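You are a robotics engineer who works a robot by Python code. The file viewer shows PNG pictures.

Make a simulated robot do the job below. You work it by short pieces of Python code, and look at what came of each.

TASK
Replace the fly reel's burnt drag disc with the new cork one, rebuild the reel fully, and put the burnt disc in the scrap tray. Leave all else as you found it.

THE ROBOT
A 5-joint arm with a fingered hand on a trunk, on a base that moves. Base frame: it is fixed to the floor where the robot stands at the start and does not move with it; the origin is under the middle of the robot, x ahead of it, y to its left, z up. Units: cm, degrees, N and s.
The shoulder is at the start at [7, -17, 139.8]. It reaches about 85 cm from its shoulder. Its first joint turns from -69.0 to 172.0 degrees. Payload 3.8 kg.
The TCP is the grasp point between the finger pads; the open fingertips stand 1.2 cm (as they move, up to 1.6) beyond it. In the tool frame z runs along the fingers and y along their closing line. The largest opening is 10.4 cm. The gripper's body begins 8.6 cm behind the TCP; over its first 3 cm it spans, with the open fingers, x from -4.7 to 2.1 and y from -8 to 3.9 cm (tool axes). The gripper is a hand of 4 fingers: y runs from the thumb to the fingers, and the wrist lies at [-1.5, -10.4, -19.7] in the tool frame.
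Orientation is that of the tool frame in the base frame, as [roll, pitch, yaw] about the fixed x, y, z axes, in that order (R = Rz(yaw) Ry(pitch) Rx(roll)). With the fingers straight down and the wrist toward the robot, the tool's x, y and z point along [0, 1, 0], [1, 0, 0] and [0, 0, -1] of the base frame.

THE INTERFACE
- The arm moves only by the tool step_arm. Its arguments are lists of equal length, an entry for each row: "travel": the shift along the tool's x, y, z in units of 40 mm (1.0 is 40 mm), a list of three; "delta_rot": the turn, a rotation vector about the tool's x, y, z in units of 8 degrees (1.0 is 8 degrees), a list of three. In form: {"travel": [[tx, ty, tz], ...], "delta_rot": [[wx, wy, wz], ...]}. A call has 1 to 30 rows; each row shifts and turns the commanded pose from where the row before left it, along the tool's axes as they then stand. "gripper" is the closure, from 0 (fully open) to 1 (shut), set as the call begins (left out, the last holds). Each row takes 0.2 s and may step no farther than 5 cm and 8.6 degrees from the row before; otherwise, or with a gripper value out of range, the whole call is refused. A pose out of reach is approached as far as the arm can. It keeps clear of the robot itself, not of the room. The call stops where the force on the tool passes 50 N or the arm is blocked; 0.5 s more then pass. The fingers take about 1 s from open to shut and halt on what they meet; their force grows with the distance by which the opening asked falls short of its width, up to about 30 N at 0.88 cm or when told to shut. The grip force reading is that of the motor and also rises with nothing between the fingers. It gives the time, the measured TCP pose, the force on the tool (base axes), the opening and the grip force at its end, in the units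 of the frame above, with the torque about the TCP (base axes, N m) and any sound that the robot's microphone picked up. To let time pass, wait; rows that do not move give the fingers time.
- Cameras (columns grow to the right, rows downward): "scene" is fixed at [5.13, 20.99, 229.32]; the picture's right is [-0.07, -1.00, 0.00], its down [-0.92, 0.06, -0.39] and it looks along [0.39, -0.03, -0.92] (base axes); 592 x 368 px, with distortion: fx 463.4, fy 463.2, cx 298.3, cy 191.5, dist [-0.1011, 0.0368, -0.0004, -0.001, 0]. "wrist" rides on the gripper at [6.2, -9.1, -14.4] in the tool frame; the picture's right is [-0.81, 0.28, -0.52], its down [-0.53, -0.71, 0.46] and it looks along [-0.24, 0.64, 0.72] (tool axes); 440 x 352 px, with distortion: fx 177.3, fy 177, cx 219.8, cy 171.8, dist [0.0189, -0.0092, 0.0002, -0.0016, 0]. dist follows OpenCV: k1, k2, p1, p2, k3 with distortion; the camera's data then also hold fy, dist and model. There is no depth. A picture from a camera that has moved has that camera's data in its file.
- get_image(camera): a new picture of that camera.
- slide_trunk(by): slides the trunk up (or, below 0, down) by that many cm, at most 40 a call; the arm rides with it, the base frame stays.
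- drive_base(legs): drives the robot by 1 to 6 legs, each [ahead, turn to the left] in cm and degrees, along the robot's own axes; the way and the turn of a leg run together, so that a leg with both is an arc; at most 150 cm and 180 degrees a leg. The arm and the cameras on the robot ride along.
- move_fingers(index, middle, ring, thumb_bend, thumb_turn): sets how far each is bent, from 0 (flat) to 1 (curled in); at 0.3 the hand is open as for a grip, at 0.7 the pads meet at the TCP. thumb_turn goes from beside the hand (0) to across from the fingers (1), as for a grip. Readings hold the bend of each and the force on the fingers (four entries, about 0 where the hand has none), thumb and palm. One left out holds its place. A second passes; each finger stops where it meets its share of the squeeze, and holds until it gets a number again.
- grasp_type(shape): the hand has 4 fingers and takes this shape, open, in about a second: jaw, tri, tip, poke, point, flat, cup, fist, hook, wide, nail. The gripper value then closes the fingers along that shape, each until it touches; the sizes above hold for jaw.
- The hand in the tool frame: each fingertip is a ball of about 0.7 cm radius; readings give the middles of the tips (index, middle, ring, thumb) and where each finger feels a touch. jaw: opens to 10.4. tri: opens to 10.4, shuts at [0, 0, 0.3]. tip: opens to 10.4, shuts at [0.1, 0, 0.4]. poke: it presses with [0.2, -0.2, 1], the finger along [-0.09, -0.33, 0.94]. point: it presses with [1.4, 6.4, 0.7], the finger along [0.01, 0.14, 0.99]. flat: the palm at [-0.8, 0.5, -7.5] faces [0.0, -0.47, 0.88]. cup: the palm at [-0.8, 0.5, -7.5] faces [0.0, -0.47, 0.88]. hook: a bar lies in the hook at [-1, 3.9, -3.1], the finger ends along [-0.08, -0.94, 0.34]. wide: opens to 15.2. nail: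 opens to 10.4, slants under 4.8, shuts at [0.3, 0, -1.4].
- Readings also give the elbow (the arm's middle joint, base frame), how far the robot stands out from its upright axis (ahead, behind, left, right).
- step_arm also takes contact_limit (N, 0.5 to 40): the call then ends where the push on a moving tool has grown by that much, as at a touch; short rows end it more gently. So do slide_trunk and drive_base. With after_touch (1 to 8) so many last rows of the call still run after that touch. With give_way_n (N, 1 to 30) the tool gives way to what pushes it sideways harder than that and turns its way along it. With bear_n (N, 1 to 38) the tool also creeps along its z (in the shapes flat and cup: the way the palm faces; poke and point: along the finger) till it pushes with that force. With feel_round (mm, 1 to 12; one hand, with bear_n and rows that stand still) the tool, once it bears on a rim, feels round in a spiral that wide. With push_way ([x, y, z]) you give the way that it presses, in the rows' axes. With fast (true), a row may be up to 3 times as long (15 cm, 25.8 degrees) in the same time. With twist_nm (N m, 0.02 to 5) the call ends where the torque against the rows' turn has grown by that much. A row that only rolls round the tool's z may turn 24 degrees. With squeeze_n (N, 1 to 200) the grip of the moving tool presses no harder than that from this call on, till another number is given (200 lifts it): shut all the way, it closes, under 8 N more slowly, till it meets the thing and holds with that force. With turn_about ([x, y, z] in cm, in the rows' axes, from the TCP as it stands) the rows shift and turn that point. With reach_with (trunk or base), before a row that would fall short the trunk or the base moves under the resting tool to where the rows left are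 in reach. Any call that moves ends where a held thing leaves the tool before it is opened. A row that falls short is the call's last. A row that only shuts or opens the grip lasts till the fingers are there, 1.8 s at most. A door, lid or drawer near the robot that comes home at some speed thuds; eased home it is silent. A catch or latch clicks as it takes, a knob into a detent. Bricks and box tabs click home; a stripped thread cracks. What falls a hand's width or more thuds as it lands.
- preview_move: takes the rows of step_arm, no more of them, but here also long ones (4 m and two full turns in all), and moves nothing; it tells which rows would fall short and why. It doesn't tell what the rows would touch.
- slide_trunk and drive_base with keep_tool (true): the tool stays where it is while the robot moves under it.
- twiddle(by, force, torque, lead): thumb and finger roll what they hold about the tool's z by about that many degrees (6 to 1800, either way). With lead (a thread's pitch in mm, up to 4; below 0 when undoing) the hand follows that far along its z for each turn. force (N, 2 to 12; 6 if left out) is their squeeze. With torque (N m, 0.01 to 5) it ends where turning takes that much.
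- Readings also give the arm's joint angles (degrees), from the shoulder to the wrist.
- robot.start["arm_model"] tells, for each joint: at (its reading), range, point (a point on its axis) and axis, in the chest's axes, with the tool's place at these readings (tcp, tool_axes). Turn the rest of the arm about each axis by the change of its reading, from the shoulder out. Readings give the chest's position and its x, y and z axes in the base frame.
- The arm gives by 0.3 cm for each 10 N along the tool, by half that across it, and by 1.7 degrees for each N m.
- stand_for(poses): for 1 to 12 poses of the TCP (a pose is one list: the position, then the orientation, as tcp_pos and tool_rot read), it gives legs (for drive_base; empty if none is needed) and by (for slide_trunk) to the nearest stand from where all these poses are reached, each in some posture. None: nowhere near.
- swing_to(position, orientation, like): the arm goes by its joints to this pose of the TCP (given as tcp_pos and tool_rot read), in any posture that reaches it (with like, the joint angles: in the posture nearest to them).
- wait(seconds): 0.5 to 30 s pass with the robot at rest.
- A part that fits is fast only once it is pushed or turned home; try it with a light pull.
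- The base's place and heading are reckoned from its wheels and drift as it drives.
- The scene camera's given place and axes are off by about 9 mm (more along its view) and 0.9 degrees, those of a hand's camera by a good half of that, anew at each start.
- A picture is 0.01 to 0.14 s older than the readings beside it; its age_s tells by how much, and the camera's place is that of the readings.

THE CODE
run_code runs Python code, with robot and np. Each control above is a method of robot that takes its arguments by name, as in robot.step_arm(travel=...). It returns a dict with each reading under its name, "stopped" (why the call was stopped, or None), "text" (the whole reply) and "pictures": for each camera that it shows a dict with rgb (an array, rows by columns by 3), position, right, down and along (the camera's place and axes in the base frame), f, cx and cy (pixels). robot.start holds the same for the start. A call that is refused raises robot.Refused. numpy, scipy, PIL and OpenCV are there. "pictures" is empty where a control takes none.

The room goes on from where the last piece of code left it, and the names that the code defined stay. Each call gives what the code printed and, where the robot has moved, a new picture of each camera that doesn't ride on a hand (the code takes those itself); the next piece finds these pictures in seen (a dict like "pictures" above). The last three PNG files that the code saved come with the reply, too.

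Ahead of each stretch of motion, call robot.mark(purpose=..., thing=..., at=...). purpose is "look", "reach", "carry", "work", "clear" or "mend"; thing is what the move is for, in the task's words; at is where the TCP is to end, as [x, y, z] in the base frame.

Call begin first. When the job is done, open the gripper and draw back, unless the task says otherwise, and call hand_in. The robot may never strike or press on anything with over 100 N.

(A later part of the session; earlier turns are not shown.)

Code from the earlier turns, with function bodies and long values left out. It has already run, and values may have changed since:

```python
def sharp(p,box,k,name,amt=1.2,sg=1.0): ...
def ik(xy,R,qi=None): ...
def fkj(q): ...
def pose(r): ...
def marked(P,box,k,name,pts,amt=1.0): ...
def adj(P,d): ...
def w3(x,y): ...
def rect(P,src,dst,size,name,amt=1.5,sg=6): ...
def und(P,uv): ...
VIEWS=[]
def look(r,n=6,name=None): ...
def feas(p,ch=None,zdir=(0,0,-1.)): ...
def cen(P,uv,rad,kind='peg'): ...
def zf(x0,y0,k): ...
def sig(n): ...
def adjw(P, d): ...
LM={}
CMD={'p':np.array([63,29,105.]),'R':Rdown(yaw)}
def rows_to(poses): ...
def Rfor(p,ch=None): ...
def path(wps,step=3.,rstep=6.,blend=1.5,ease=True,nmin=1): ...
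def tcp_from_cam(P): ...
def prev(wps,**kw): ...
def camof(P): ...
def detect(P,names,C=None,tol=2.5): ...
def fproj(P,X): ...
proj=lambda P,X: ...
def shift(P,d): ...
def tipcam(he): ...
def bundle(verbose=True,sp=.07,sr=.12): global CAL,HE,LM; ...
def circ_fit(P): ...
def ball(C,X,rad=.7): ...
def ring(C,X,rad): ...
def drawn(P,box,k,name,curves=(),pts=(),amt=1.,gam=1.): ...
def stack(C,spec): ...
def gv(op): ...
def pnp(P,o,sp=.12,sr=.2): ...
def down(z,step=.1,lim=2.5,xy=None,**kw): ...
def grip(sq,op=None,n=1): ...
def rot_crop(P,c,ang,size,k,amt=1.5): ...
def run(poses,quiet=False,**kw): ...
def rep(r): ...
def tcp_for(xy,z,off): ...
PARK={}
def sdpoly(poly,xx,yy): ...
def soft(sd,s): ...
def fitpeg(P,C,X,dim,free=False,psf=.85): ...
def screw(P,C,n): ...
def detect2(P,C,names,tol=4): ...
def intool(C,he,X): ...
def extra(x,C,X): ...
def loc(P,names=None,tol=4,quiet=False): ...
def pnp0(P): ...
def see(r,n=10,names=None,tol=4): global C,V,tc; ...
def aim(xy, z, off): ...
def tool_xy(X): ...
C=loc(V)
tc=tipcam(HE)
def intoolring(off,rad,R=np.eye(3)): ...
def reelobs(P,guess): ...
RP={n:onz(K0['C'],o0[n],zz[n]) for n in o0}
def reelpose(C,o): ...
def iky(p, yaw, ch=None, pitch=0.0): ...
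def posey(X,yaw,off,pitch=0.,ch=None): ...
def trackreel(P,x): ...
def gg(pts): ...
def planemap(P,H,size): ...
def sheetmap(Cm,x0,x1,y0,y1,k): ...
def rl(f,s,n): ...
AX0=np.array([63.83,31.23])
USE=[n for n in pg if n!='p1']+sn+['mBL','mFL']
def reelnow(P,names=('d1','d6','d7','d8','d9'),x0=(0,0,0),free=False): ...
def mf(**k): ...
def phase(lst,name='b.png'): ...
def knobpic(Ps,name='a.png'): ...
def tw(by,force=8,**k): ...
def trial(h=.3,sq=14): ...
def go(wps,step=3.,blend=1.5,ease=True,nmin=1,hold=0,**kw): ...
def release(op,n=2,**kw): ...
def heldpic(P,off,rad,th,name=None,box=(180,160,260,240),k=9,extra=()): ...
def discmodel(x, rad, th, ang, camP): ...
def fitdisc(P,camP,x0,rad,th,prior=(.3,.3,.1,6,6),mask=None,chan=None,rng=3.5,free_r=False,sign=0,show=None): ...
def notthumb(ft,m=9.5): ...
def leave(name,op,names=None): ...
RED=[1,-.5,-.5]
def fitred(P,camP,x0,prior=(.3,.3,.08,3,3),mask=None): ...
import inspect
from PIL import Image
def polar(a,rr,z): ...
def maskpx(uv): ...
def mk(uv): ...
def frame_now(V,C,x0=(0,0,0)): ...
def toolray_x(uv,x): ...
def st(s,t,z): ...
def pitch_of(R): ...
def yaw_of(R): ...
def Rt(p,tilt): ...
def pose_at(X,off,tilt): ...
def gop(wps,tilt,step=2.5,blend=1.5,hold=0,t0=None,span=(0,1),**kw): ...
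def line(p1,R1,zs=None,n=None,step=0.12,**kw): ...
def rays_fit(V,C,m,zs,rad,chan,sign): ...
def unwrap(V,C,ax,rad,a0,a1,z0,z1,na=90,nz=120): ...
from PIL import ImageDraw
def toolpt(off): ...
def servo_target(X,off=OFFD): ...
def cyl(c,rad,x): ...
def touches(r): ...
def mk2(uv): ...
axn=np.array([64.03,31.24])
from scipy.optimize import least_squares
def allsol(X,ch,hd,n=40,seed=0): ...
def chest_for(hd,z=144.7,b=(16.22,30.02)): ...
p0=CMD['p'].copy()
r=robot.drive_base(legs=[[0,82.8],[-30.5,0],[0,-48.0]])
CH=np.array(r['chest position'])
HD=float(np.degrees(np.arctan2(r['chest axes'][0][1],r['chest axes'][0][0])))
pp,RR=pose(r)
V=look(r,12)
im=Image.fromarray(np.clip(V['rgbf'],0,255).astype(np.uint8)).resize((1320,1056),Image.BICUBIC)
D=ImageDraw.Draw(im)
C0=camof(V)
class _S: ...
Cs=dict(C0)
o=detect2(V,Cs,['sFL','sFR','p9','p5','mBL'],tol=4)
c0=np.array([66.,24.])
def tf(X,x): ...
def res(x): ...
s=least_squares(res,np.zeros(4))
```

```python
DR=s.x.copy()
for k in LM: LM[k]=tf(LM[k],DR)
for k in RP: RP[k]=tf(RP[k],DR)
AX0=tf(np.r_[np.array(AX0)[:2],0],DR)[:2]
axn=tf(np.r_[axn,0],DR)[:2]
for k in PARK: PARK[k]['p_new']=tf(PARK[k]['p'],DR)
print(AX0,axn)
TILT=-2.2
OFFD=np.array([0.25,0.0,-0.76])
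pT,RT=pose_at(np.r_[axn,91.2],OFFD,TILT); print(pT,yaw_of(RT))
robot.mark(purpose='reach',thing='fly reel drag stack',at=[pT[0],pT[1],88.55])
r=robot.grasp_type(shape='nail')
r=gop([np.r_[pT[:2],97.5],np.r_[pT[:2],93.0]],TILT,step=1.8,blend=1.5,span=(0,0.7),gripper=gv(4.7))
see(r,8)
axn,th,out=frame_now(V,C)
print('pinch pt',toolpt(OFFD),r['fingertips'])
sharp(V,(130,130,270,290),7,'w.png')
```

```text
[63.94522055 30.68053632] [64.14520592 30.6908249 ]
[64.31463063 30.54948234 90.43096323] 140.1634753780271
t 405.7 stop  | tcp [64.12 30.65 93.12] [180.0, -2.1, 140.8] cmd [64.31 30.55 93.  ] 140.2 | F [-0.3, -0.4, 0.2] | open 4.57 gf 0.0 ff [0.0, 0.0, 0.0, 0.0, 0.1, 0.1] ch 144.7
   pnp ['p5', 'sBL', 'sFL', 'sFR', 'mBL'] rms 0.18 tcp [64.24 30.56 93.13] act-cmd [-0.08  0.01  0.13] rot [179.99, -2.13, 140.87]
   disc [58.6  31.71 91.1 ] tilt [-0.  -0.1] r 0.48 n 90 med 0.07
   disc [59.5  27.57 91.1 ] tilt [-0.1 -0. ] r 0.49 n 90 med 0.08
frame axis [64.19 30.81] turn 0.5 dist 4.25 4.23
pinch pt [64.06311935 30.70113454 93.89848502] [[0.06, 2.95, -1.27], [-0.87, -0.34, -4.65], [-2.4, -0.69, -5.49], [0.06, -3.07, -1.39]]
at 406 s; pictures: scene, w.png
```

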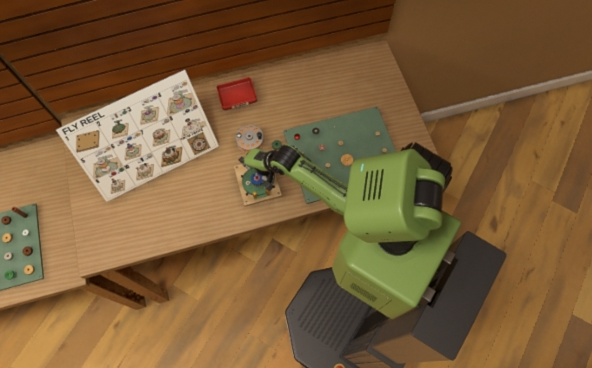

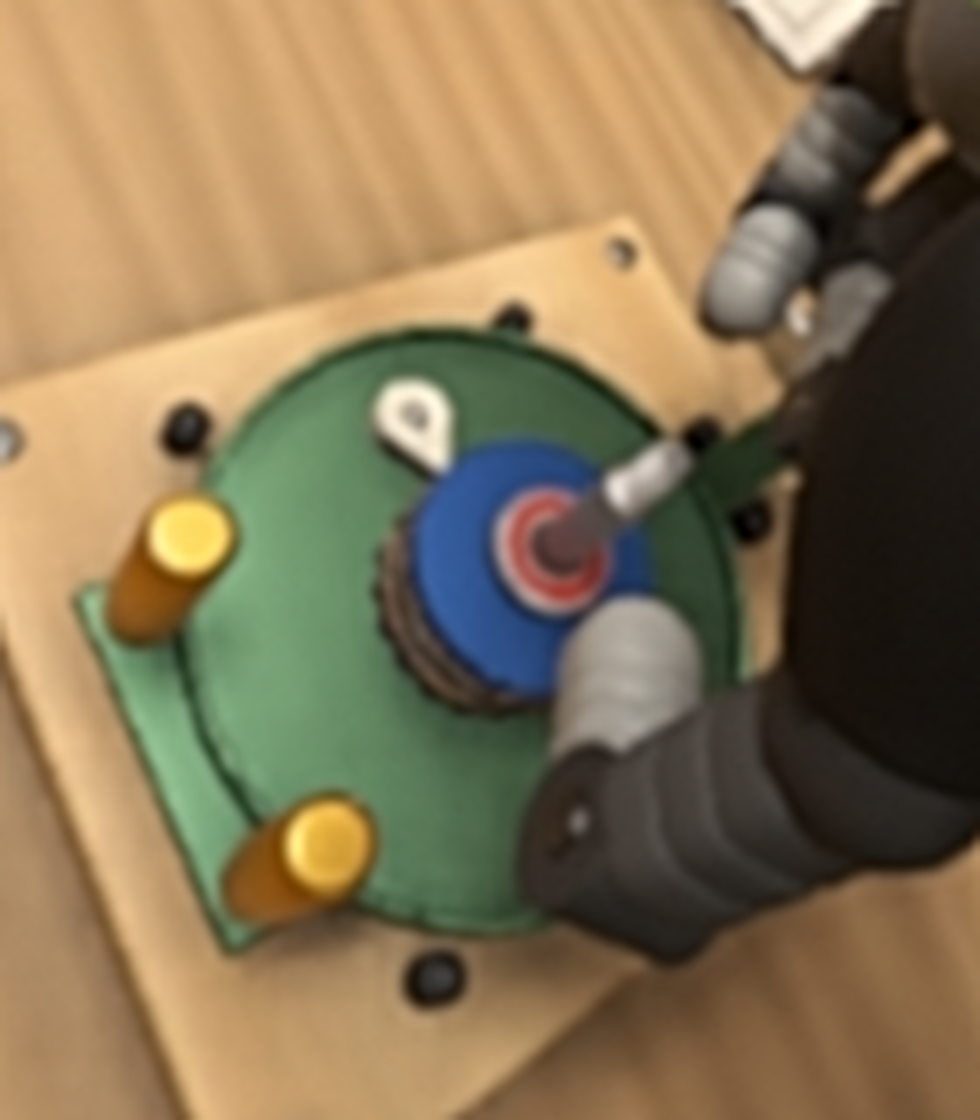

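```python
USE=[k for k in USE if k not in('mBL','mFL','p0','p4')]
C=loc(V)
axn,th,out=frame_now(V,C)
for k in out: print(k,(RT.T@(out[k]-pose_at(np.r_[axn,89.1],OFFD,TILT)[0])).round(2))
m2=notthumb(r['fingertips'])
for z0 in (89.7,90.0):
    ob=fitdisc(V,C,np.r_[axn,z0],2.0,0.28,prior=(0.4,0.4,0.005,0.5,0.5),chan=[-1,-0.3,1.3],sign=-1,free_r=True,mask=m2)
for z0 in (90.3,90.6):
    o=fitdisc(V,C,np.r_[axn,z0],0.93,0.0,prior=(0.4,0.4,0.005,0.5,0.5),chan=RED,sign=-1,free_r=True,mask=m2)
print(len(VIEWS),[ (v['r']['time']) for v in VIEWS[-5:]])
```

```text
pnp ['p5', 'sBL', 'sFL', 'sFR'] rms 0.05 tcp [64.25 30.56 93.12] act-cmd [-0.06  0.01  0.12] rot [-179.9, -2.25, 140.84]
   disc [58.62 31.71 91.1 ] tilt [ 0.  -0.1] r 0.48 n 90 med 0.07
   disc [59.51 27.57 91.1 ] tilt [-0.1 -0. ] r 0.49 n 90 med 0.08
frame axis [64.2  30.81] turn 0.5 dist 4.25 4.24
brL [ 5.19 -2.88 -2.57]
brR [ 1.85 -5.49 -2.7 ]
   disc [64.14 30.74 89.7 ] tilt [-0.1  0.2] r 2.04 n 67 med 0.09
   disc [63.97 30.67 90.  ] tilt [-0.1  0.2] r 2.01 n 67 med 0.08
   disc [64.27 30.78 90.3 ] tilt [ 0.1 -0.3] r 0.94 n 81 med 0.09
   disc [64.1  30.71 90.6 ] tilt [ 0.1 -0.3] r 0.93 n 81 med 0.10
106 [388.0, 389.9, 392.5, 402.1, 405.7]
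at 406 s; pictures: none, as the robot has not moved
```

```python
Vo=dict(VIEWS[-3]); Vo['tcp']=tf(Vo['tcp'],DR); Vo['position']=tf(Vo['position'],DR)
Co=loc(Vo,quiet=True); print(Co['rms'],Co['tp'])
mo=notthumb([[0,3.2,0.42],0,0,[-0.15,-3.31,0.27]])
def lines(V_,C_,m_,zs,rad,th_,chan):
    import io,contextlib
    with contextlib.redirect_stdout(io.StringIO()):
        return np.array([fitdisc(V_,C_,np.r_[axn,z0],rad,th_,prior=(0.4,0.4,0.005,0.5,0.5),chan=chan,sign=-1,free_r=True,mask=m_)[:3] for z0 in zs])
def cross2(A,B):
    def at(L,z): return L[0]+(L[1]-L[0])*(z-L[0,2])/(L[1,2]-L[0,2])
    zs=np.linspace(A[0,2]-0.7,A[1,2]+0.7,200); d=[np.linalg.norm(at(A,z)-at(B,z)) for z in zs]; i=np.argmin(d)
    return ((at(A,zs[i])+at(B,zs[i]))/2).round(2),round(d[i],3)
BL=[-1,-0.3,1.3]
print('plate',cross2(lines(Vo,Co,mo,(89.7,90.0),2.0,0.28,BL),lines(V,C,m2,(89.7,90.0),2.0,0.28,BL)))
print('bearing',cross2(lines(Vo,Co,mo,(90.3,90.6),.93,0,RED),lines(V,C,m2,(90.3,90.6),.93,0,RED)))
X=out['brL']
def pl(V_,C_): 
    import io,contextlib
    with contextlib.redirect_stdout(io.StringIO()):
        return np.array([fitdisc(V_,C_,np.r_[X[:2],z],0.5,0.0,prior=(0.5,0.5,0.005,0.5,0.5),chan=[0.5,0.7,-0.3],sign=-1,free_r=True)[:3] for z in (90.9,91.2)])
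print('pillar',cross2(pl(Vo,Co),pl(V,C)))
```

```text
0.054491032746961474 [64.13478055 30.57059845 90.3227081 ]
plate (array([64.31, 30.83, 89.33]), np.float64(0.08))
bearing (array([64.08, 30.71, 90.63]), np.float64(0.011))
pillar (array([58.53, 31.63, 91.37]), np.float64(0.031))
at 406 s; pictures: none, as the robot has not moved
```

```python
axn=np.array([64.17,30.77])
t=servo_target(np.r_[axn,89.2]); print(t)
p0=CMD['p'].copy()
zs=[92.3,91.4,90.6,90.0,89.55,89.2,88.9,88.7,t[2]+0.1,t[2]]
P=[np.r_[p0[:2]+(t[:2]-p0[:2])*min(1,(i+1)/2),z] for i,z in enumerate(zs)]
r=run([(p,Rt(p,TILT)) for p in P],contact_limit=3.0)
print(r['fingertips'],r['finger forces'],r.get('touch'))
see(r,16); print('pinch pt',toolpt(OFFD)); touches(r)
sharp(V,(160,140,270,270),8,'w.png')
```

```text
[64.39428341 30.62745699 88.29054197]
t 408.3 stop  | tcp [64.47 30.77 88.49] [-180.0, -1.9, 140.6] cmd [64.39 30.63 88.29] 140.1 | F [-0.2, -0.1, -0.3] | open 4.57 gf 0.1 ff [0.0, 0.0, 0.2, 0.0, 0.0, 0.0] ch 144.7
[[0.06, 2.95, -1.27], [-0.87, -0.34, -4.65], [-2.4, -0.69, -5.49], [0.06, -3.07, -1.39]] [0.0, 0.0, 0.2, 0.0, 0.0, 0.0] None
   pnp ['p5', 'sFL', 'sFR'] rms 0.09 tcp [64.54 30.78 88.46] act-cmd [0.15 0.15 0.17] rot [179.98, -2.1, 140.79]
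pinch pt [64.36954621 30.92194705 89.22978388]
at 408 s; pictures: scene, w.png
```

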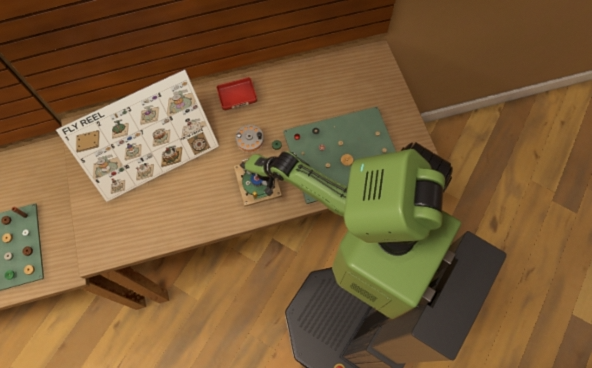

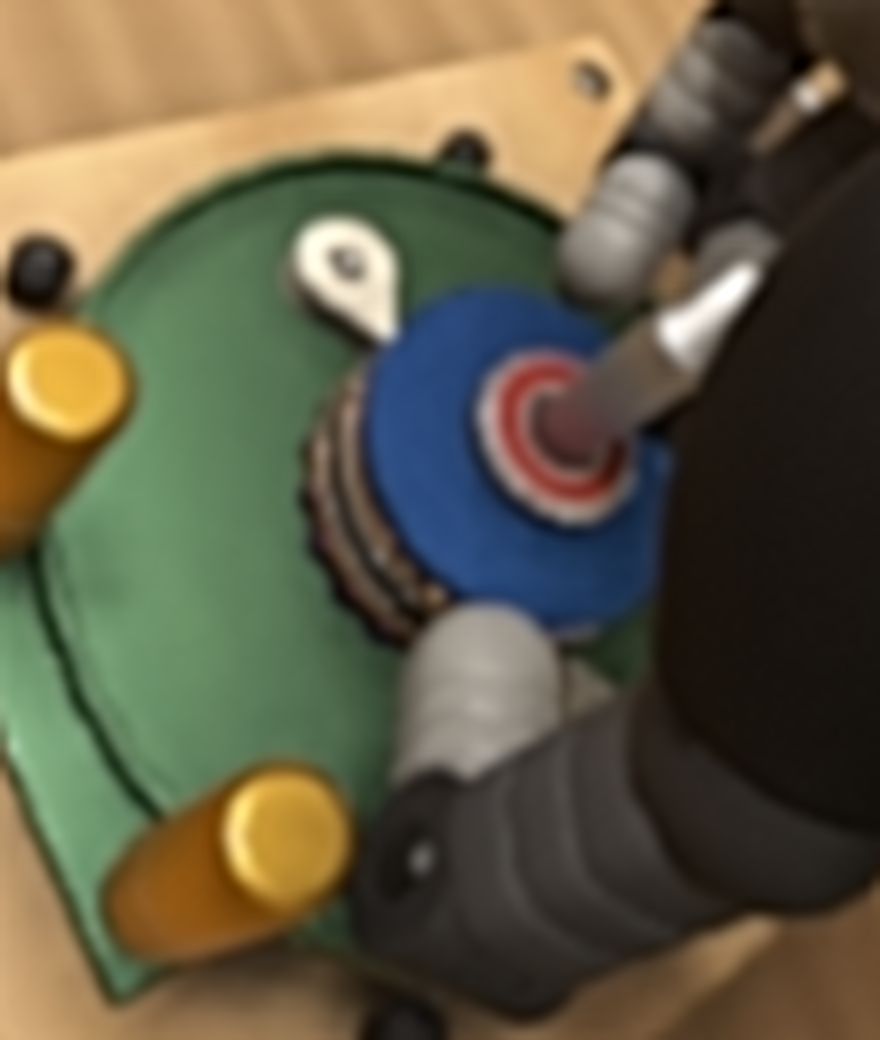

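```python
V4,C4=V,C
p=CMD['p']+np.array([-0.15,-0.12,0.02])
r=run([(p,CMD['R'])]*2,quiet=True)
see(r,8); print('pinch pt',toolpt(OFFD))
```

```text
pnp ['p5', 'sFL', 'sFR'] rms 0.08 tcp [64.45 30.69 88.43] act-cmd [0.2  0.18 0.12] rot [-179.94, -2.13, 140.79]
pinch pt [64.27407531 30.83229858 89.19721322]
at 409 s; pictures: scene
```

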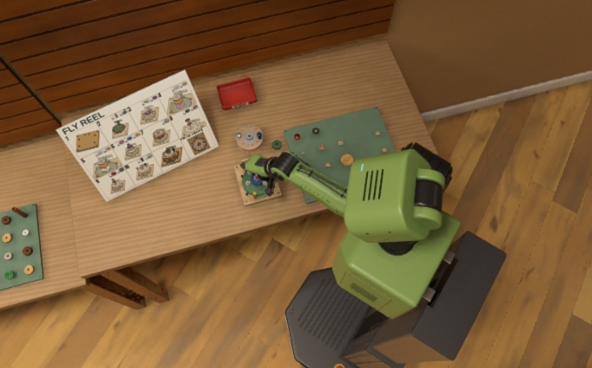

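```python
r=run([(CMD['p'],CMD['R'])]*5,gripper=1.0,squeeze_n=5)
print(r['fingertips'],r['finger forces'],r.get('touch'))
see(r,16); print('pinch pt',toolpt(OFFD)); touches(r)
sharp(V,(180,160,255,240),13,'w.png',amt=1.6)
```

```text
t 410.7 stop  | tcp [64.33 30.72 88.82] [179.8, -2.2, 140.7] cmd [64.24 30.51 88.31] 140.1 | F [-1.4, -0.4, 5.0] | open 2.83 gf 4.9 ff [5.7, 0.0, 0.1, 0.0, 3.9, 0.1] ch 144.64
    {'mean force': [-0.31, -0.09, 2.88], 'touch': [[0.2, 1.82, -1.22], None, None, [0.1, -2.09, -1.17]]}
[[0.35, 1.79, -1.57], [-0.9, -0.26, -5.61], [-2.58, -0.6, -6.3], [0.1, -2.31, -1.55]] [5.7, 0.0, 0.1, 0.0, 3.9, 0.1] [[0.2, 1.82, -1.22], None, None, [0.1, -2.09, -1.17]]
   pnp ['p5', 'sFL', 'sFR'] rms 0.10 tcp [64.46 30.64 88.74] act-cmd [0.21 0.13 0.43] rot [179.77, -2.12, 140.75]
pinch pt [64.28360725 30.77949068 89.50986132]
   touch world [65.49 32.14 89.98] r 1.90 dir 46.3
   touch world [63.09 29.06 89.91] r 2.03 dir -122.3
at 412 s; pictures: scene, w.png
```

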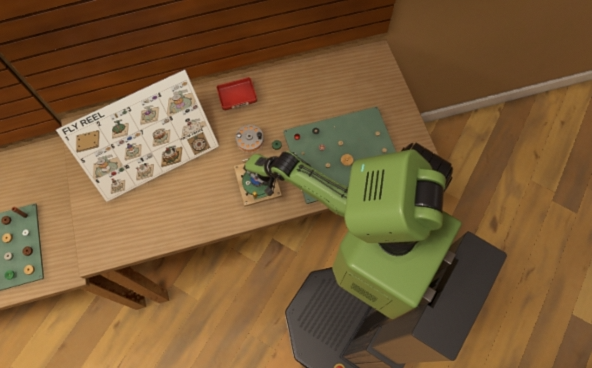

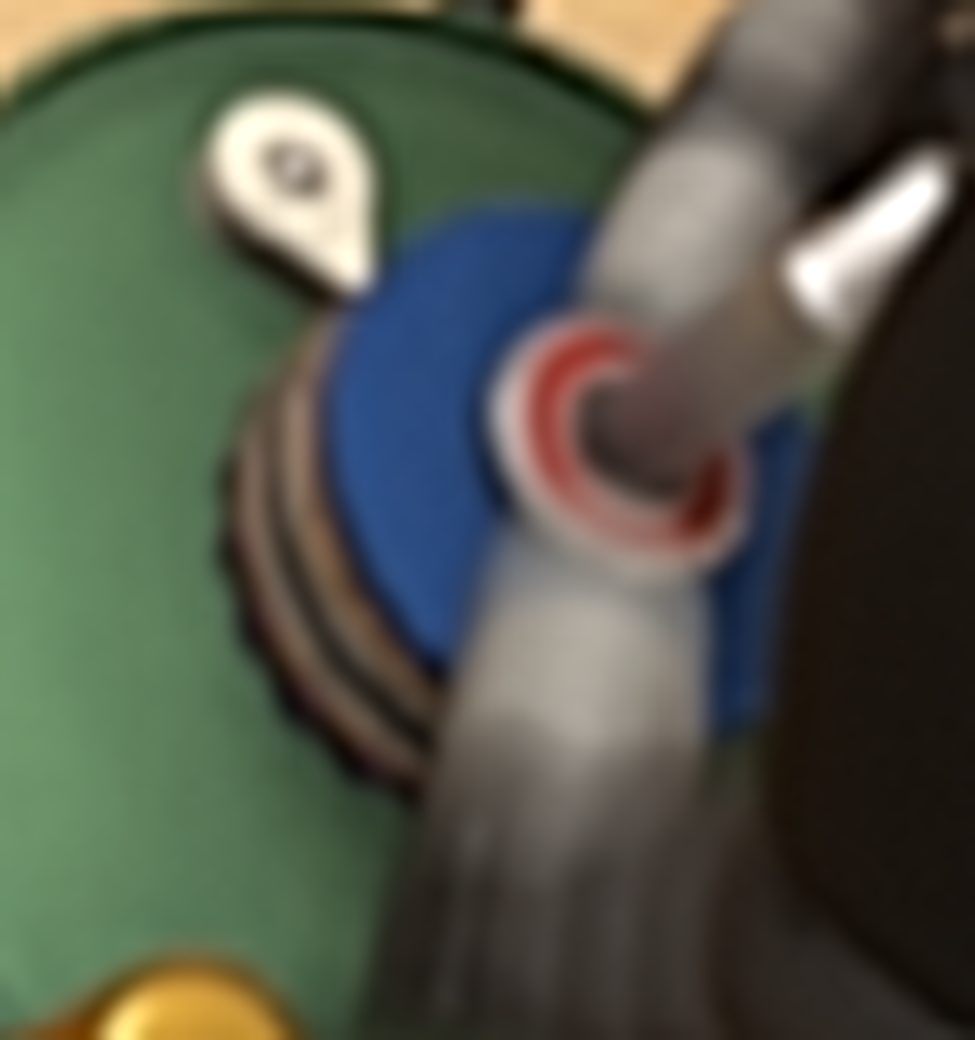

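```python
r=robot.wait(seconds=0.5); print(r['text'][:620])
see(r,12); print('pinch pt',toolpt(OFFD)); touches(r)
sharp(V,(180,160,255,240),13,'w.png',amt=1.6)
```

```text
time: 416.2
tcp_pos: [64.35, 30.74, 88.86]
tool_rot: [179.6, -2.1, 140.8]
contact_force: [0.1, 0.5, 3.3]
mean force: [-0.01, -0.73, 6.33]
torque: [0.04, 0.0, 0.0]
opening: 0.98
gripper_force: 5.0
shape: nail
bend: [0.75, 1.0, 1.0, 0.5, 1.0]
finger forces: [0.1, 0.0, 0.1, 0.0, 0.0, 0.0]
fingertips: [[0.41, 1.12, -1.45], [-0.74, -0.28, -5.71], [-2.5, -0.46, -6.39], [0.18, -1.29, -1.68]]
joint angles: [3.3, -0.5, 0.0, 87.3, 0.0, -53.3, 2.6]
elbow: [42.41, -1.59, 111.02]
trunk travel left (down, up): [-90.0, 4.0]
robot x, y, heading: [21.65, -0.81, 52.8]
stands out: [56.4, 27.2, 30.9, 30.9]
chest position: [21.72, -0
   pnp ['p5', 'sFL', 'sFR'] rms 0.06 tcp [64.42 30.71 88.77] act-cmd [0.18 0.2  0.46] rot [179.59, -2.18, 140.78]
pinch pt [64.24980344 30.84214436 89.53764286]
at 418 s; pictures: scene, w.png
```

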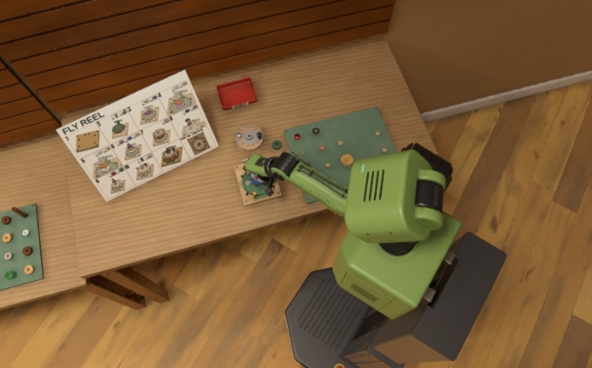

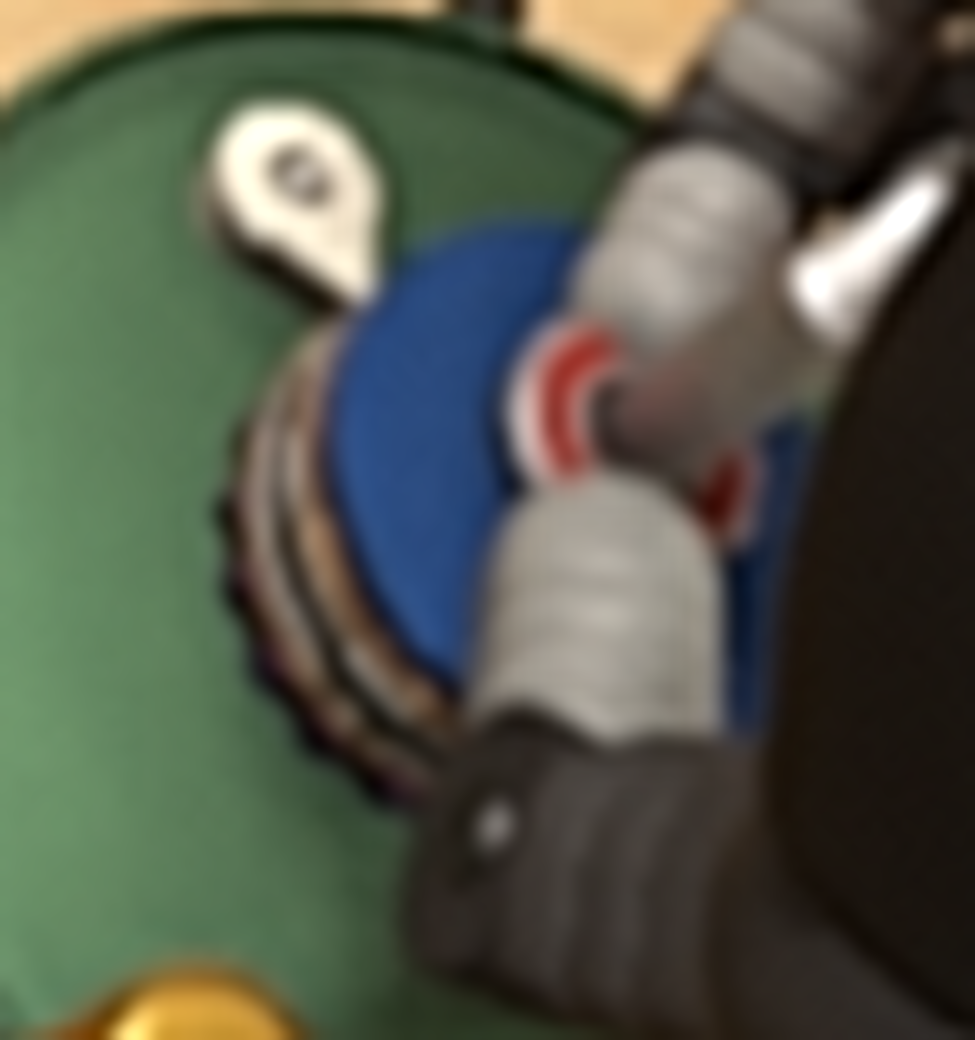

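```python
V5,C5=V,C
def mleft(uv):
    uv=np.atleast_2d(uv); return (uv[:,0]<216.5)|((uv[:,0]<223)&(uv[:,1]<180))
def mred(uv):
    uv=np.atleast_2d(uv); return (uv[:,0]<225)&(uv[:,1]<196)
for nm,(V_,C_) in (('before',(V4,C4)),('now',(V5,C5))):
    print(nm)
    fitdisc(V_,C_,np.r_[axn,89.9],2.0,0.28,prior=(0.4,0.4,0.005,0.5,0.5),chan=BL,sign=-1,mask=mleft)
    fitdisc(V_,C_,np.r_[axn,90.42],0.93,0.0,prior=(0.4,0.4,0.005,0.5,0.5),chan=RED,sign=-1,mask=mred)
ft=r['fingertips']
cur=[ball(tc,np.array(ft[0]),0.6),ball(tc,np.array(ft[3]),0.6),ring(C,np.r_[axn,90.42],1.1),ring(C,np.r_[axn,89.9],2.0)]
drawn(V,(195,165,255,225),16,'w.png',curves=cur,amt=1.5)
for i in range(4):
    w=robot.get_image(camera='wrist')
```

```text
before
   disc [64.   30.74 89.9 ] tilt [ 0. -0.] r 2.00 n 36 med 0.06
   disc [64.28 30.77 90.42] tilt [0. 0.] r 0.93 n 21 med 0.07
now
   disc [64.02 30.7  89.9 ] tilt [0.1 0. ] r 2.00 n 36 med 0.05
   disc [64.3  30.82 90.42] tilt [-0.  0.] r 0.93 n 23 med 0.07
at 421 s; pictures: w.png
```

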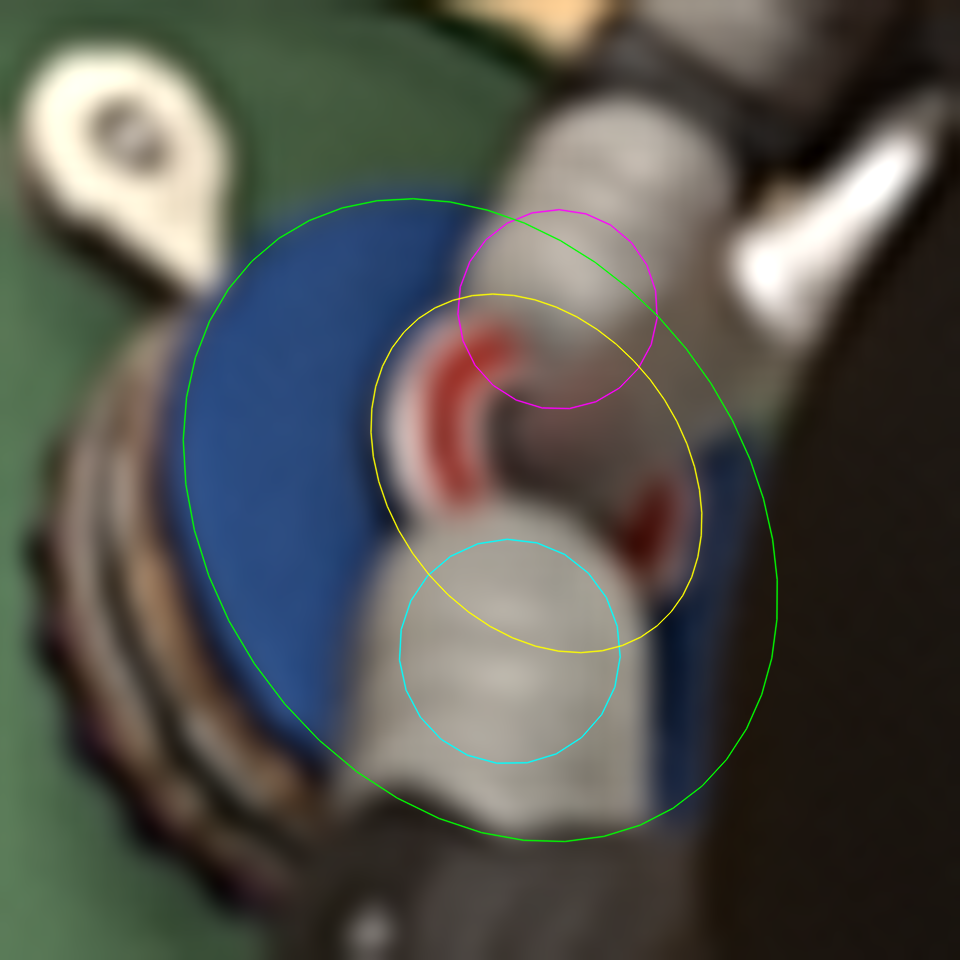

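```python
robot.mark(purpose='mend',thing='fly reel drag stack',at=list(CMD['p']+[0,0,1.2]))
p0=CMD['p'].copy()
r=run([(p0+[0,0,0.3],CMD['R'])]*2,gripper=gv(4.6),squeeze_n=200)
print(r['fingertips'],r['finger forces'],r.get('touch'))
see(r,8); print('pinch pt',toolpt(OFFD)); touches(r)
sharp(V,(180,160,255,240),13,'w.png',amt=1.6)
```

```text
t 422.1 stop  | tcp [64.26 30.78 89.  ] [-180.0, -2.2, 140.7] cmd [64.24 30.51 88.61] 140.1 | F [0.9, 1.4, 3.5] | open 4.36 gf 0.0 ff [0.0, 0.0, 0.0, 0.0, 5.1, 0.1] ch 144.7
    {'touch': [None, None, None, [-0.22, -2.26, -0.69]]}
[[0.03, 3.14, -1.41], [-0.94, -0.39, -4.82], [-2.48, -0.75, -5.56], [0.02, -2.73, -1.5]] [0.0, 0.0, 0.0, 0.0, 5.1, 0.1] [None, None, None, [-0.22, -2.26, -0.69]]
   pnp ['p5', 'sFL', 'sFR'] rms 0.09 tcp [64.38 30.66 88.86] act-cmd [0.13 0.15 0.25] rot [-179.97, -2.2, 140.81]
pinch pt [64.20681601 30.79948971 89.63291331]
   touch world [63.14 28.75 89.55] r 2.26 dir -117.0
at 422 s; pictures: scene, w.png
```

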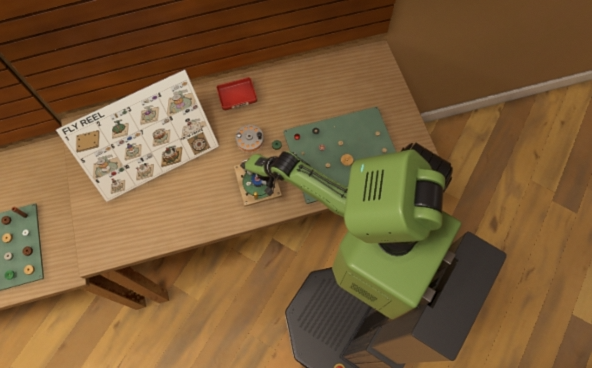

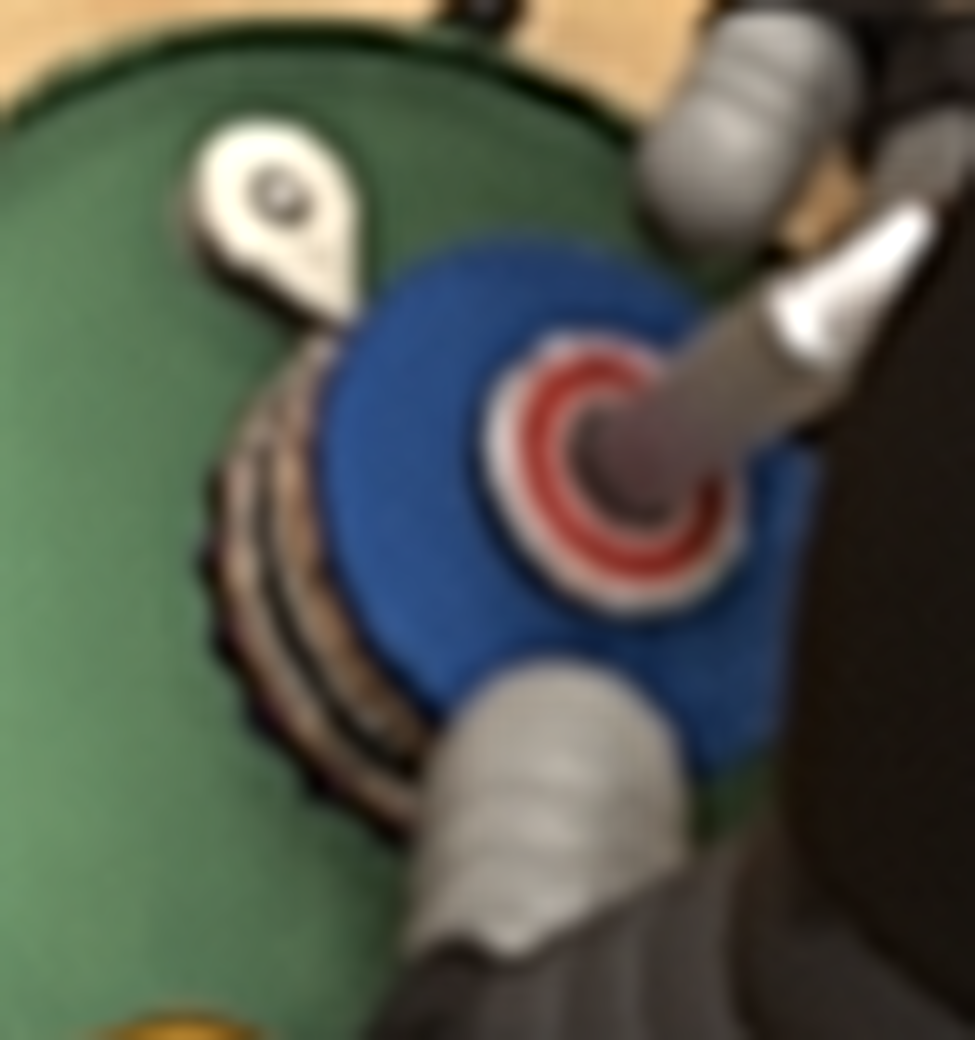

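```python
p0=CMD['p'].copy()
axb=np.array([64.22,30.78])
d=np.r_[axb,0]-np.r_[toolpt([0.25,-0.08,-0.76])[:2],0]; print(d)
robot.mark(purpose='reach',thing='fly reel lower bearing',at=list(p0+d+[0,0,0.55]))
r=run([(p0+d*u+[0,0,z],CMD['R']) for u,z in ((0,0.45),(0.5,0.95),(1,1.25))],gripper=gv(4.6),quiet=True)
r=run([(CMD['p'],CMD['R'])]*2,gripper=gv(2.65))
print(r['fingertips'],r['finger forces'])
r=line(CMD['p']+[0,0,-1.2],CMD['R'],step=0.1,contact_limit=2.5)
print(r['fingertips'],r['finger forces'],r.get('touch'))
see(r,8); print('pinch pt',toolpt(OFFD),'lowest',toolpt([0.2,0,-0.62])); touches(r)
sharp(V,(180,160,255,240),13,'w.png',amt=1.6)
```

```text
[0.0637332  0.04251655 0.        ]
t 424.5 stop  | tcp [64.42 30.56 89.87] [-180.0, -2.0, 140.7] cmd [64.31 30.55 89.86] 140.1 | F [0.1, 0.4, 0.0] | open 2.71 gf 0.0 ff [0.1, 0.0, 0.0, 0.1, 0.1, 0.0] ch 144.7
    {'mean force': [0.1, 0.05, 0.01]}
[[0.2, 2.02, -1.37], [-0.87, -0.35, -4.71], [-2.49, -0.68, -5.5], [0.21, -2.09, -1.45]] [0.1, 0.0, 0.0, 0.1, 0.1, 0.0]
t 427.3 stop stopped in row 12: the force on the tool changed by as much as was ask | tcp [64.25 30.77 89.39] [-180.0, -2.1, 140.8] cmd [64.31 30.55 89.39] 140.1 | F [-0.2, 0.1, 2.3] | open 2.58 gf 0.0 ff [2.1, 0.1, 0.0, 0.0, 0.3, 0.0] ch 144.7
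    {'touch': [[0.58, 1.6, -0.61], None, None, [-0.03, -1.93, -0.73]]}
[[0.2, 2.02, -1.37], [-0.87, -0.35, -4.71], [-2.49, -0.68, -5.5], [0.22, -2.17, -1.41]] [2.1, 0.1, 0.0, 0.0, 0.3, 0.0] [[0.58, 1.6, -0.61], None, None, [-0.03, -1.93, -0.73]]
   pnp ['p5', 'sFL', 'sFR'] rms 0.08 tcp [64.45 30.73 89.26] act-cmd [ 0.14  0.18 -0.13] rot [-179.94, -2.16, 140.81]
pinch pt [64.27595722 30.87349718 90.02996657] lowest [64.31049735 30.84515239 89.88817958]
   touch world [65.03 32.33 89.89] r 1.78 dir 61.2
   touch world [63.27 29.2  89.99] r 1.81 dir -119.8
at 427 s; pictures: scene, w.png
```

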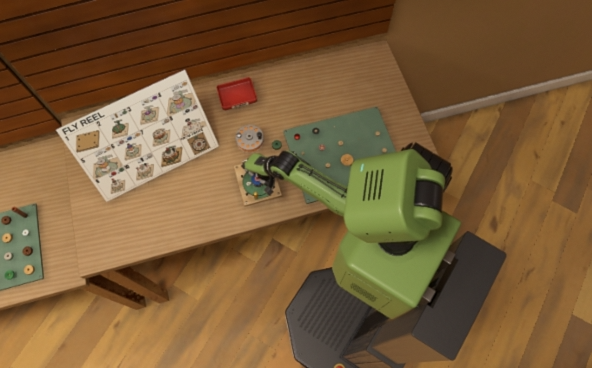

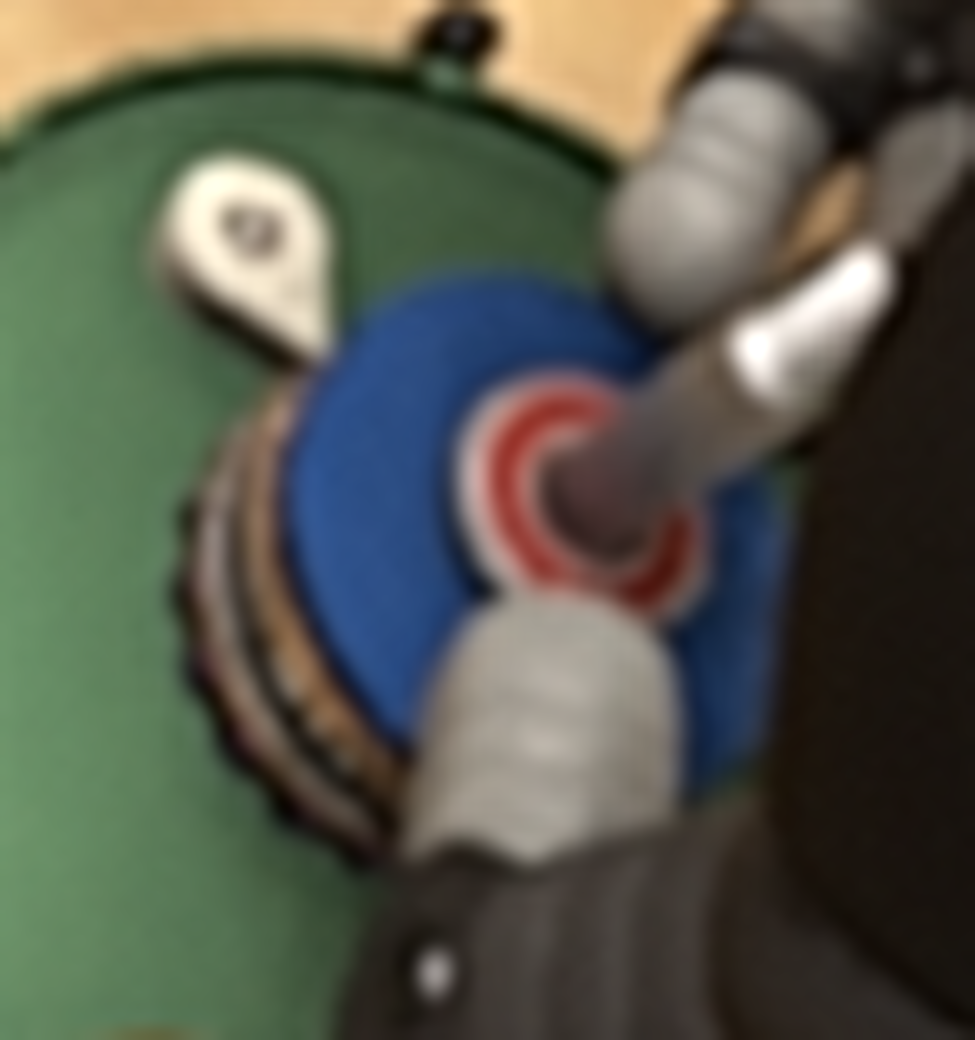

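```python
r=run([(CMD['p'],CMD['R'])]*6,gripper=1.0,squeeze_n=4)
print(r['fingertips'],r['finger forces'],r.get('touch'))
see(r,4); print('pinch pt',toolpt(OFFD)); touches(r)
sharp(V,(180,160,255,240),13,'w.png',amt=1.2)
```

```text
t 429.0 stop  | tcp [64.21 30.57 89.27] [-180.0, -2.1, 140.7] cmd [64.31 30.55 89.39] 140.1 | F [-2.8, -4.2, 9.3] | open 1.0 gf 3.6 ff [3.7, 0.0, 0.0, 0.1, 2.3, 0.0] ch 144.7
    {'mean force': [0.43, -0.67, 3.08], 'touch': [[0.33, 0.86, -1.12], None, None, [0.27, -1.1, -0.81]]}
[[0.37, 1.06, -1.43], [-0.81, -0.34, -5.4], [-2.43, -0.78, -6.13], [0.33, -1.59, -1.47]] [3.7, 0.0, 0.0, 0.1, 2.3, 0.0] [[0.33, 0.86, -1.12], None, None, [0.27, -1.1, -0.81]]
   pnp ['p5', 'sFL', 'sFR'] rms 0.08 tcp [64.32 30.6  89.34] act-cmd [ 0.02  0.05 -0.05] rot [179.89, -2.19, 140.81]
pinch pt [64.15239305 30.73796845 90.10410059]
   touch world [64.64 31.45 90.47] r 0.83 dir 54.9
   touch world [63.44 29.9  90.15] r 1.14 dir -129.8
at 429 s; pictures: scene, w.png
```

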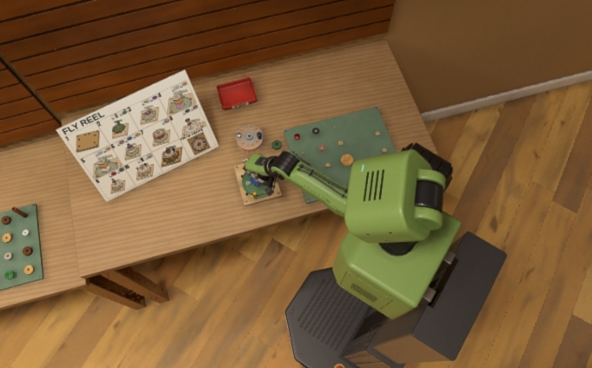

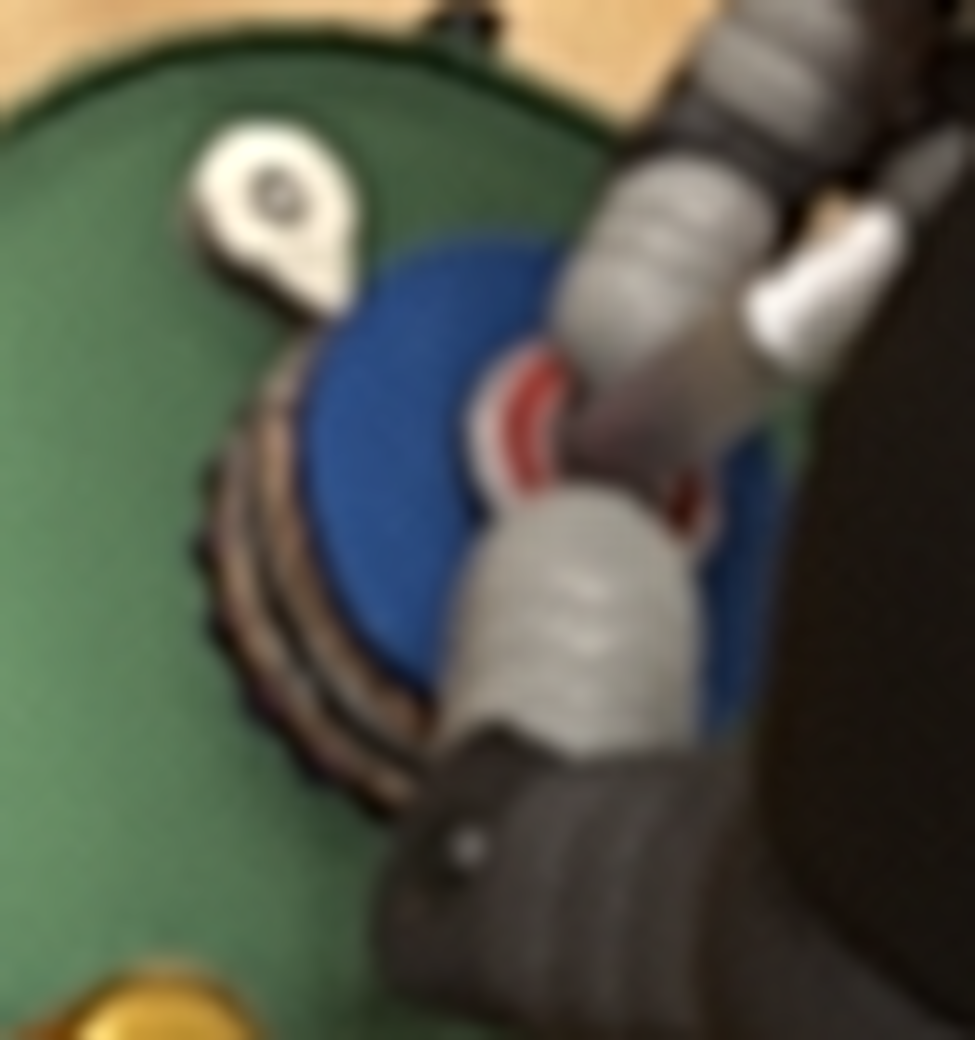

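```python
p0=CMD['p'].copy()
robot.mark(purpose='carry',thing='fly reel lower bearing',at=list(p0+[0,0,1.0]))
r=run([(p0+[0,0,z],CMD['R']) for z in (0.2,0.5,0.85,1.1,1.1,1.1)])
print(r['fingertips'],r['finger forces'],r.get('touch'))
see(r,6); print('pinch pt',toolpt(OFFD)); touches(r)
sharp(V,(180,160,255,240),13,'w.png',amt=1.2)
```

```text
t 430.9 stop  | tcp [64.15 30.59 90.26] [-180.0, -2.1, 140.8] cmd [64.31 30.55 90.49] 140.1 | F [-1.4, -0.7, -1.7] | open 0.47 gf 4.2 ff [8.8, 0.0, 0.0, 0.0, 4.6, 0.0] ch 144.68
    {'mean force': [-0.49, -0.84, -1.76], 'touch': [[0.25, 0.59, -0.51], None, None, [-0.01, -0.87, -0.69]]}
[[0.36, 0.8, -1.31], [-0.84, -0.38, -5.51], [-2.49, -0.59, -6.24], [0.32, -1.35, -1.51]] [8.8, 0.0, 0.0, 0.0, 4.6, 0.0] [[0.25, 0.59, -0.51], None, None, [-0.01, -0.87, -0.69]]
   pnp ['p5', 'sBL', 'sFL', 'sFR'] rms 0.04 tcp [64.36 30.7  90.25] act-cmd [ 0.06  0.15 -0.24] rot [179.95, -2.21, 140.85]
pinch pt [64.19169648 30.83913579 91.0178254 ]
   touch world [64.56 31.3  90.77] r 0.66 dir 54.0
   touch world [63.84 30.   90.94] r 0.83 dir -113.1
at 431 s; pictures: scene, w.png
```

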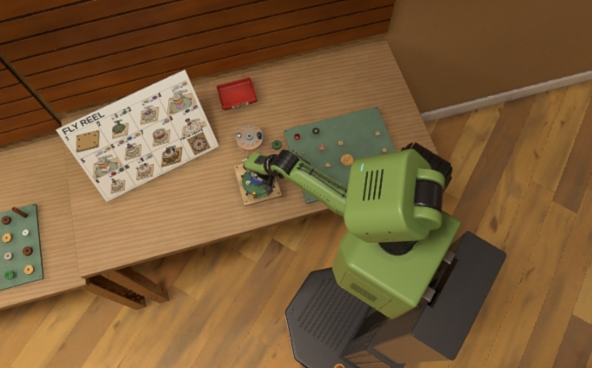

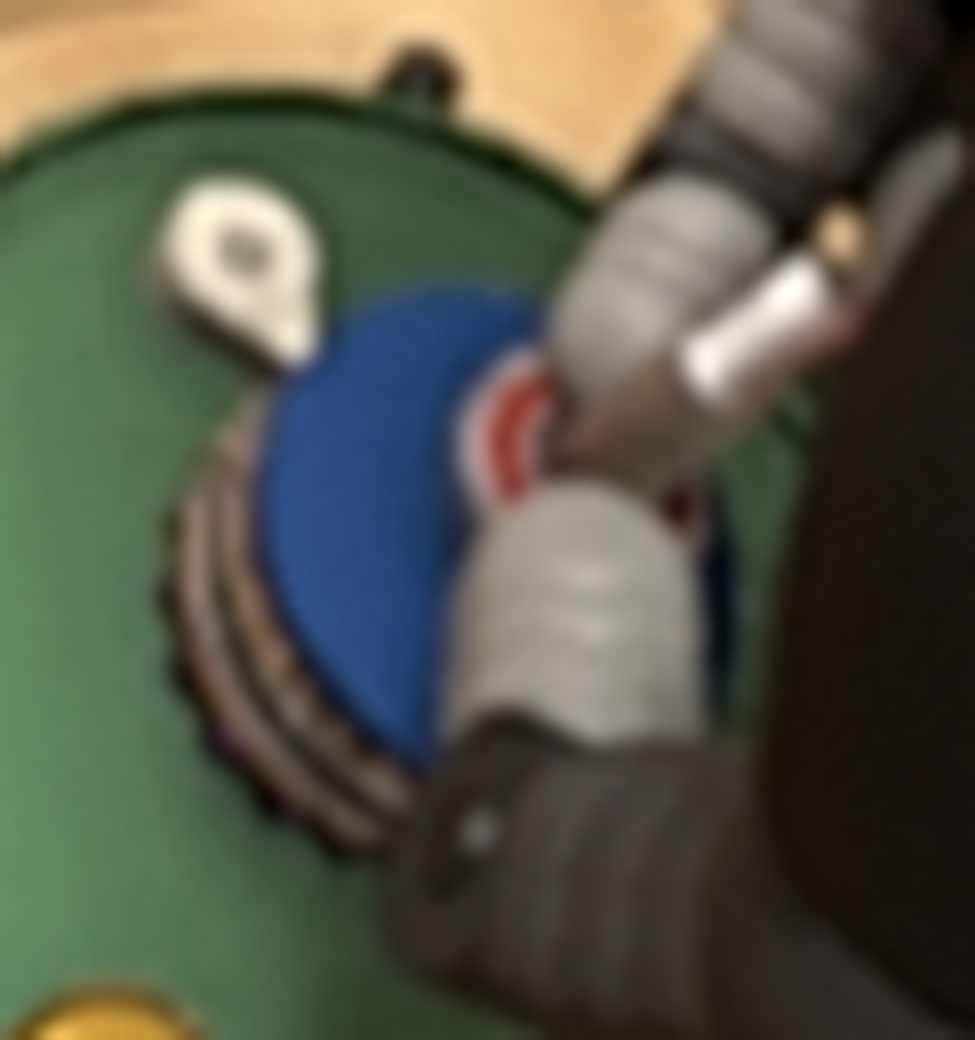

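```python
r=run([(CMD['p'],CMD['R'])]*4,gripper=gv(1.3))
print(r['fingertips'],r['finger forces'],r.get('touch'))
see(r,6); print('pinch pt',toolpt(OFFD)); touches(r)
sharp(V,(180,160,255,240),13,'w.png',amt=1.2)
```

```text
t 432.6 stop  | tcp [64.17 30.59 90.25] [-180.0, -2.1, 140.8] cmd [64.31 30.55 90.49] 140.1 | F [0.0, 0.2, 0.0] | open 1.38 gf 0.1 ff [0.0, 0.0, 0.0, 0.0, 0.0, 0.0] ch 144.68
    {'mean force': [-0.45, -0.54, -0.34]}
[[0.27, 1.3, -1.41], [-0.83, -0.37, -4.89], [-2.49, -0.69, -5.64], [0.32, -1.35, -1.51]] [0.0, 0.0, 0.0, 0.0, 0.0, 0.0] None
   pnp ['p5', 'sBL', 'sFL', 'sFR'] rms 0.08 tcp [64.39 30.71 90.24] act-cmd [ 0.08  0.16 -0.25] rot [179.95, -2.16, 140.83]
pinch pt [64.21899203 30.84816915 91.00629669]
at 433 s; pictures: scene, w.png
```

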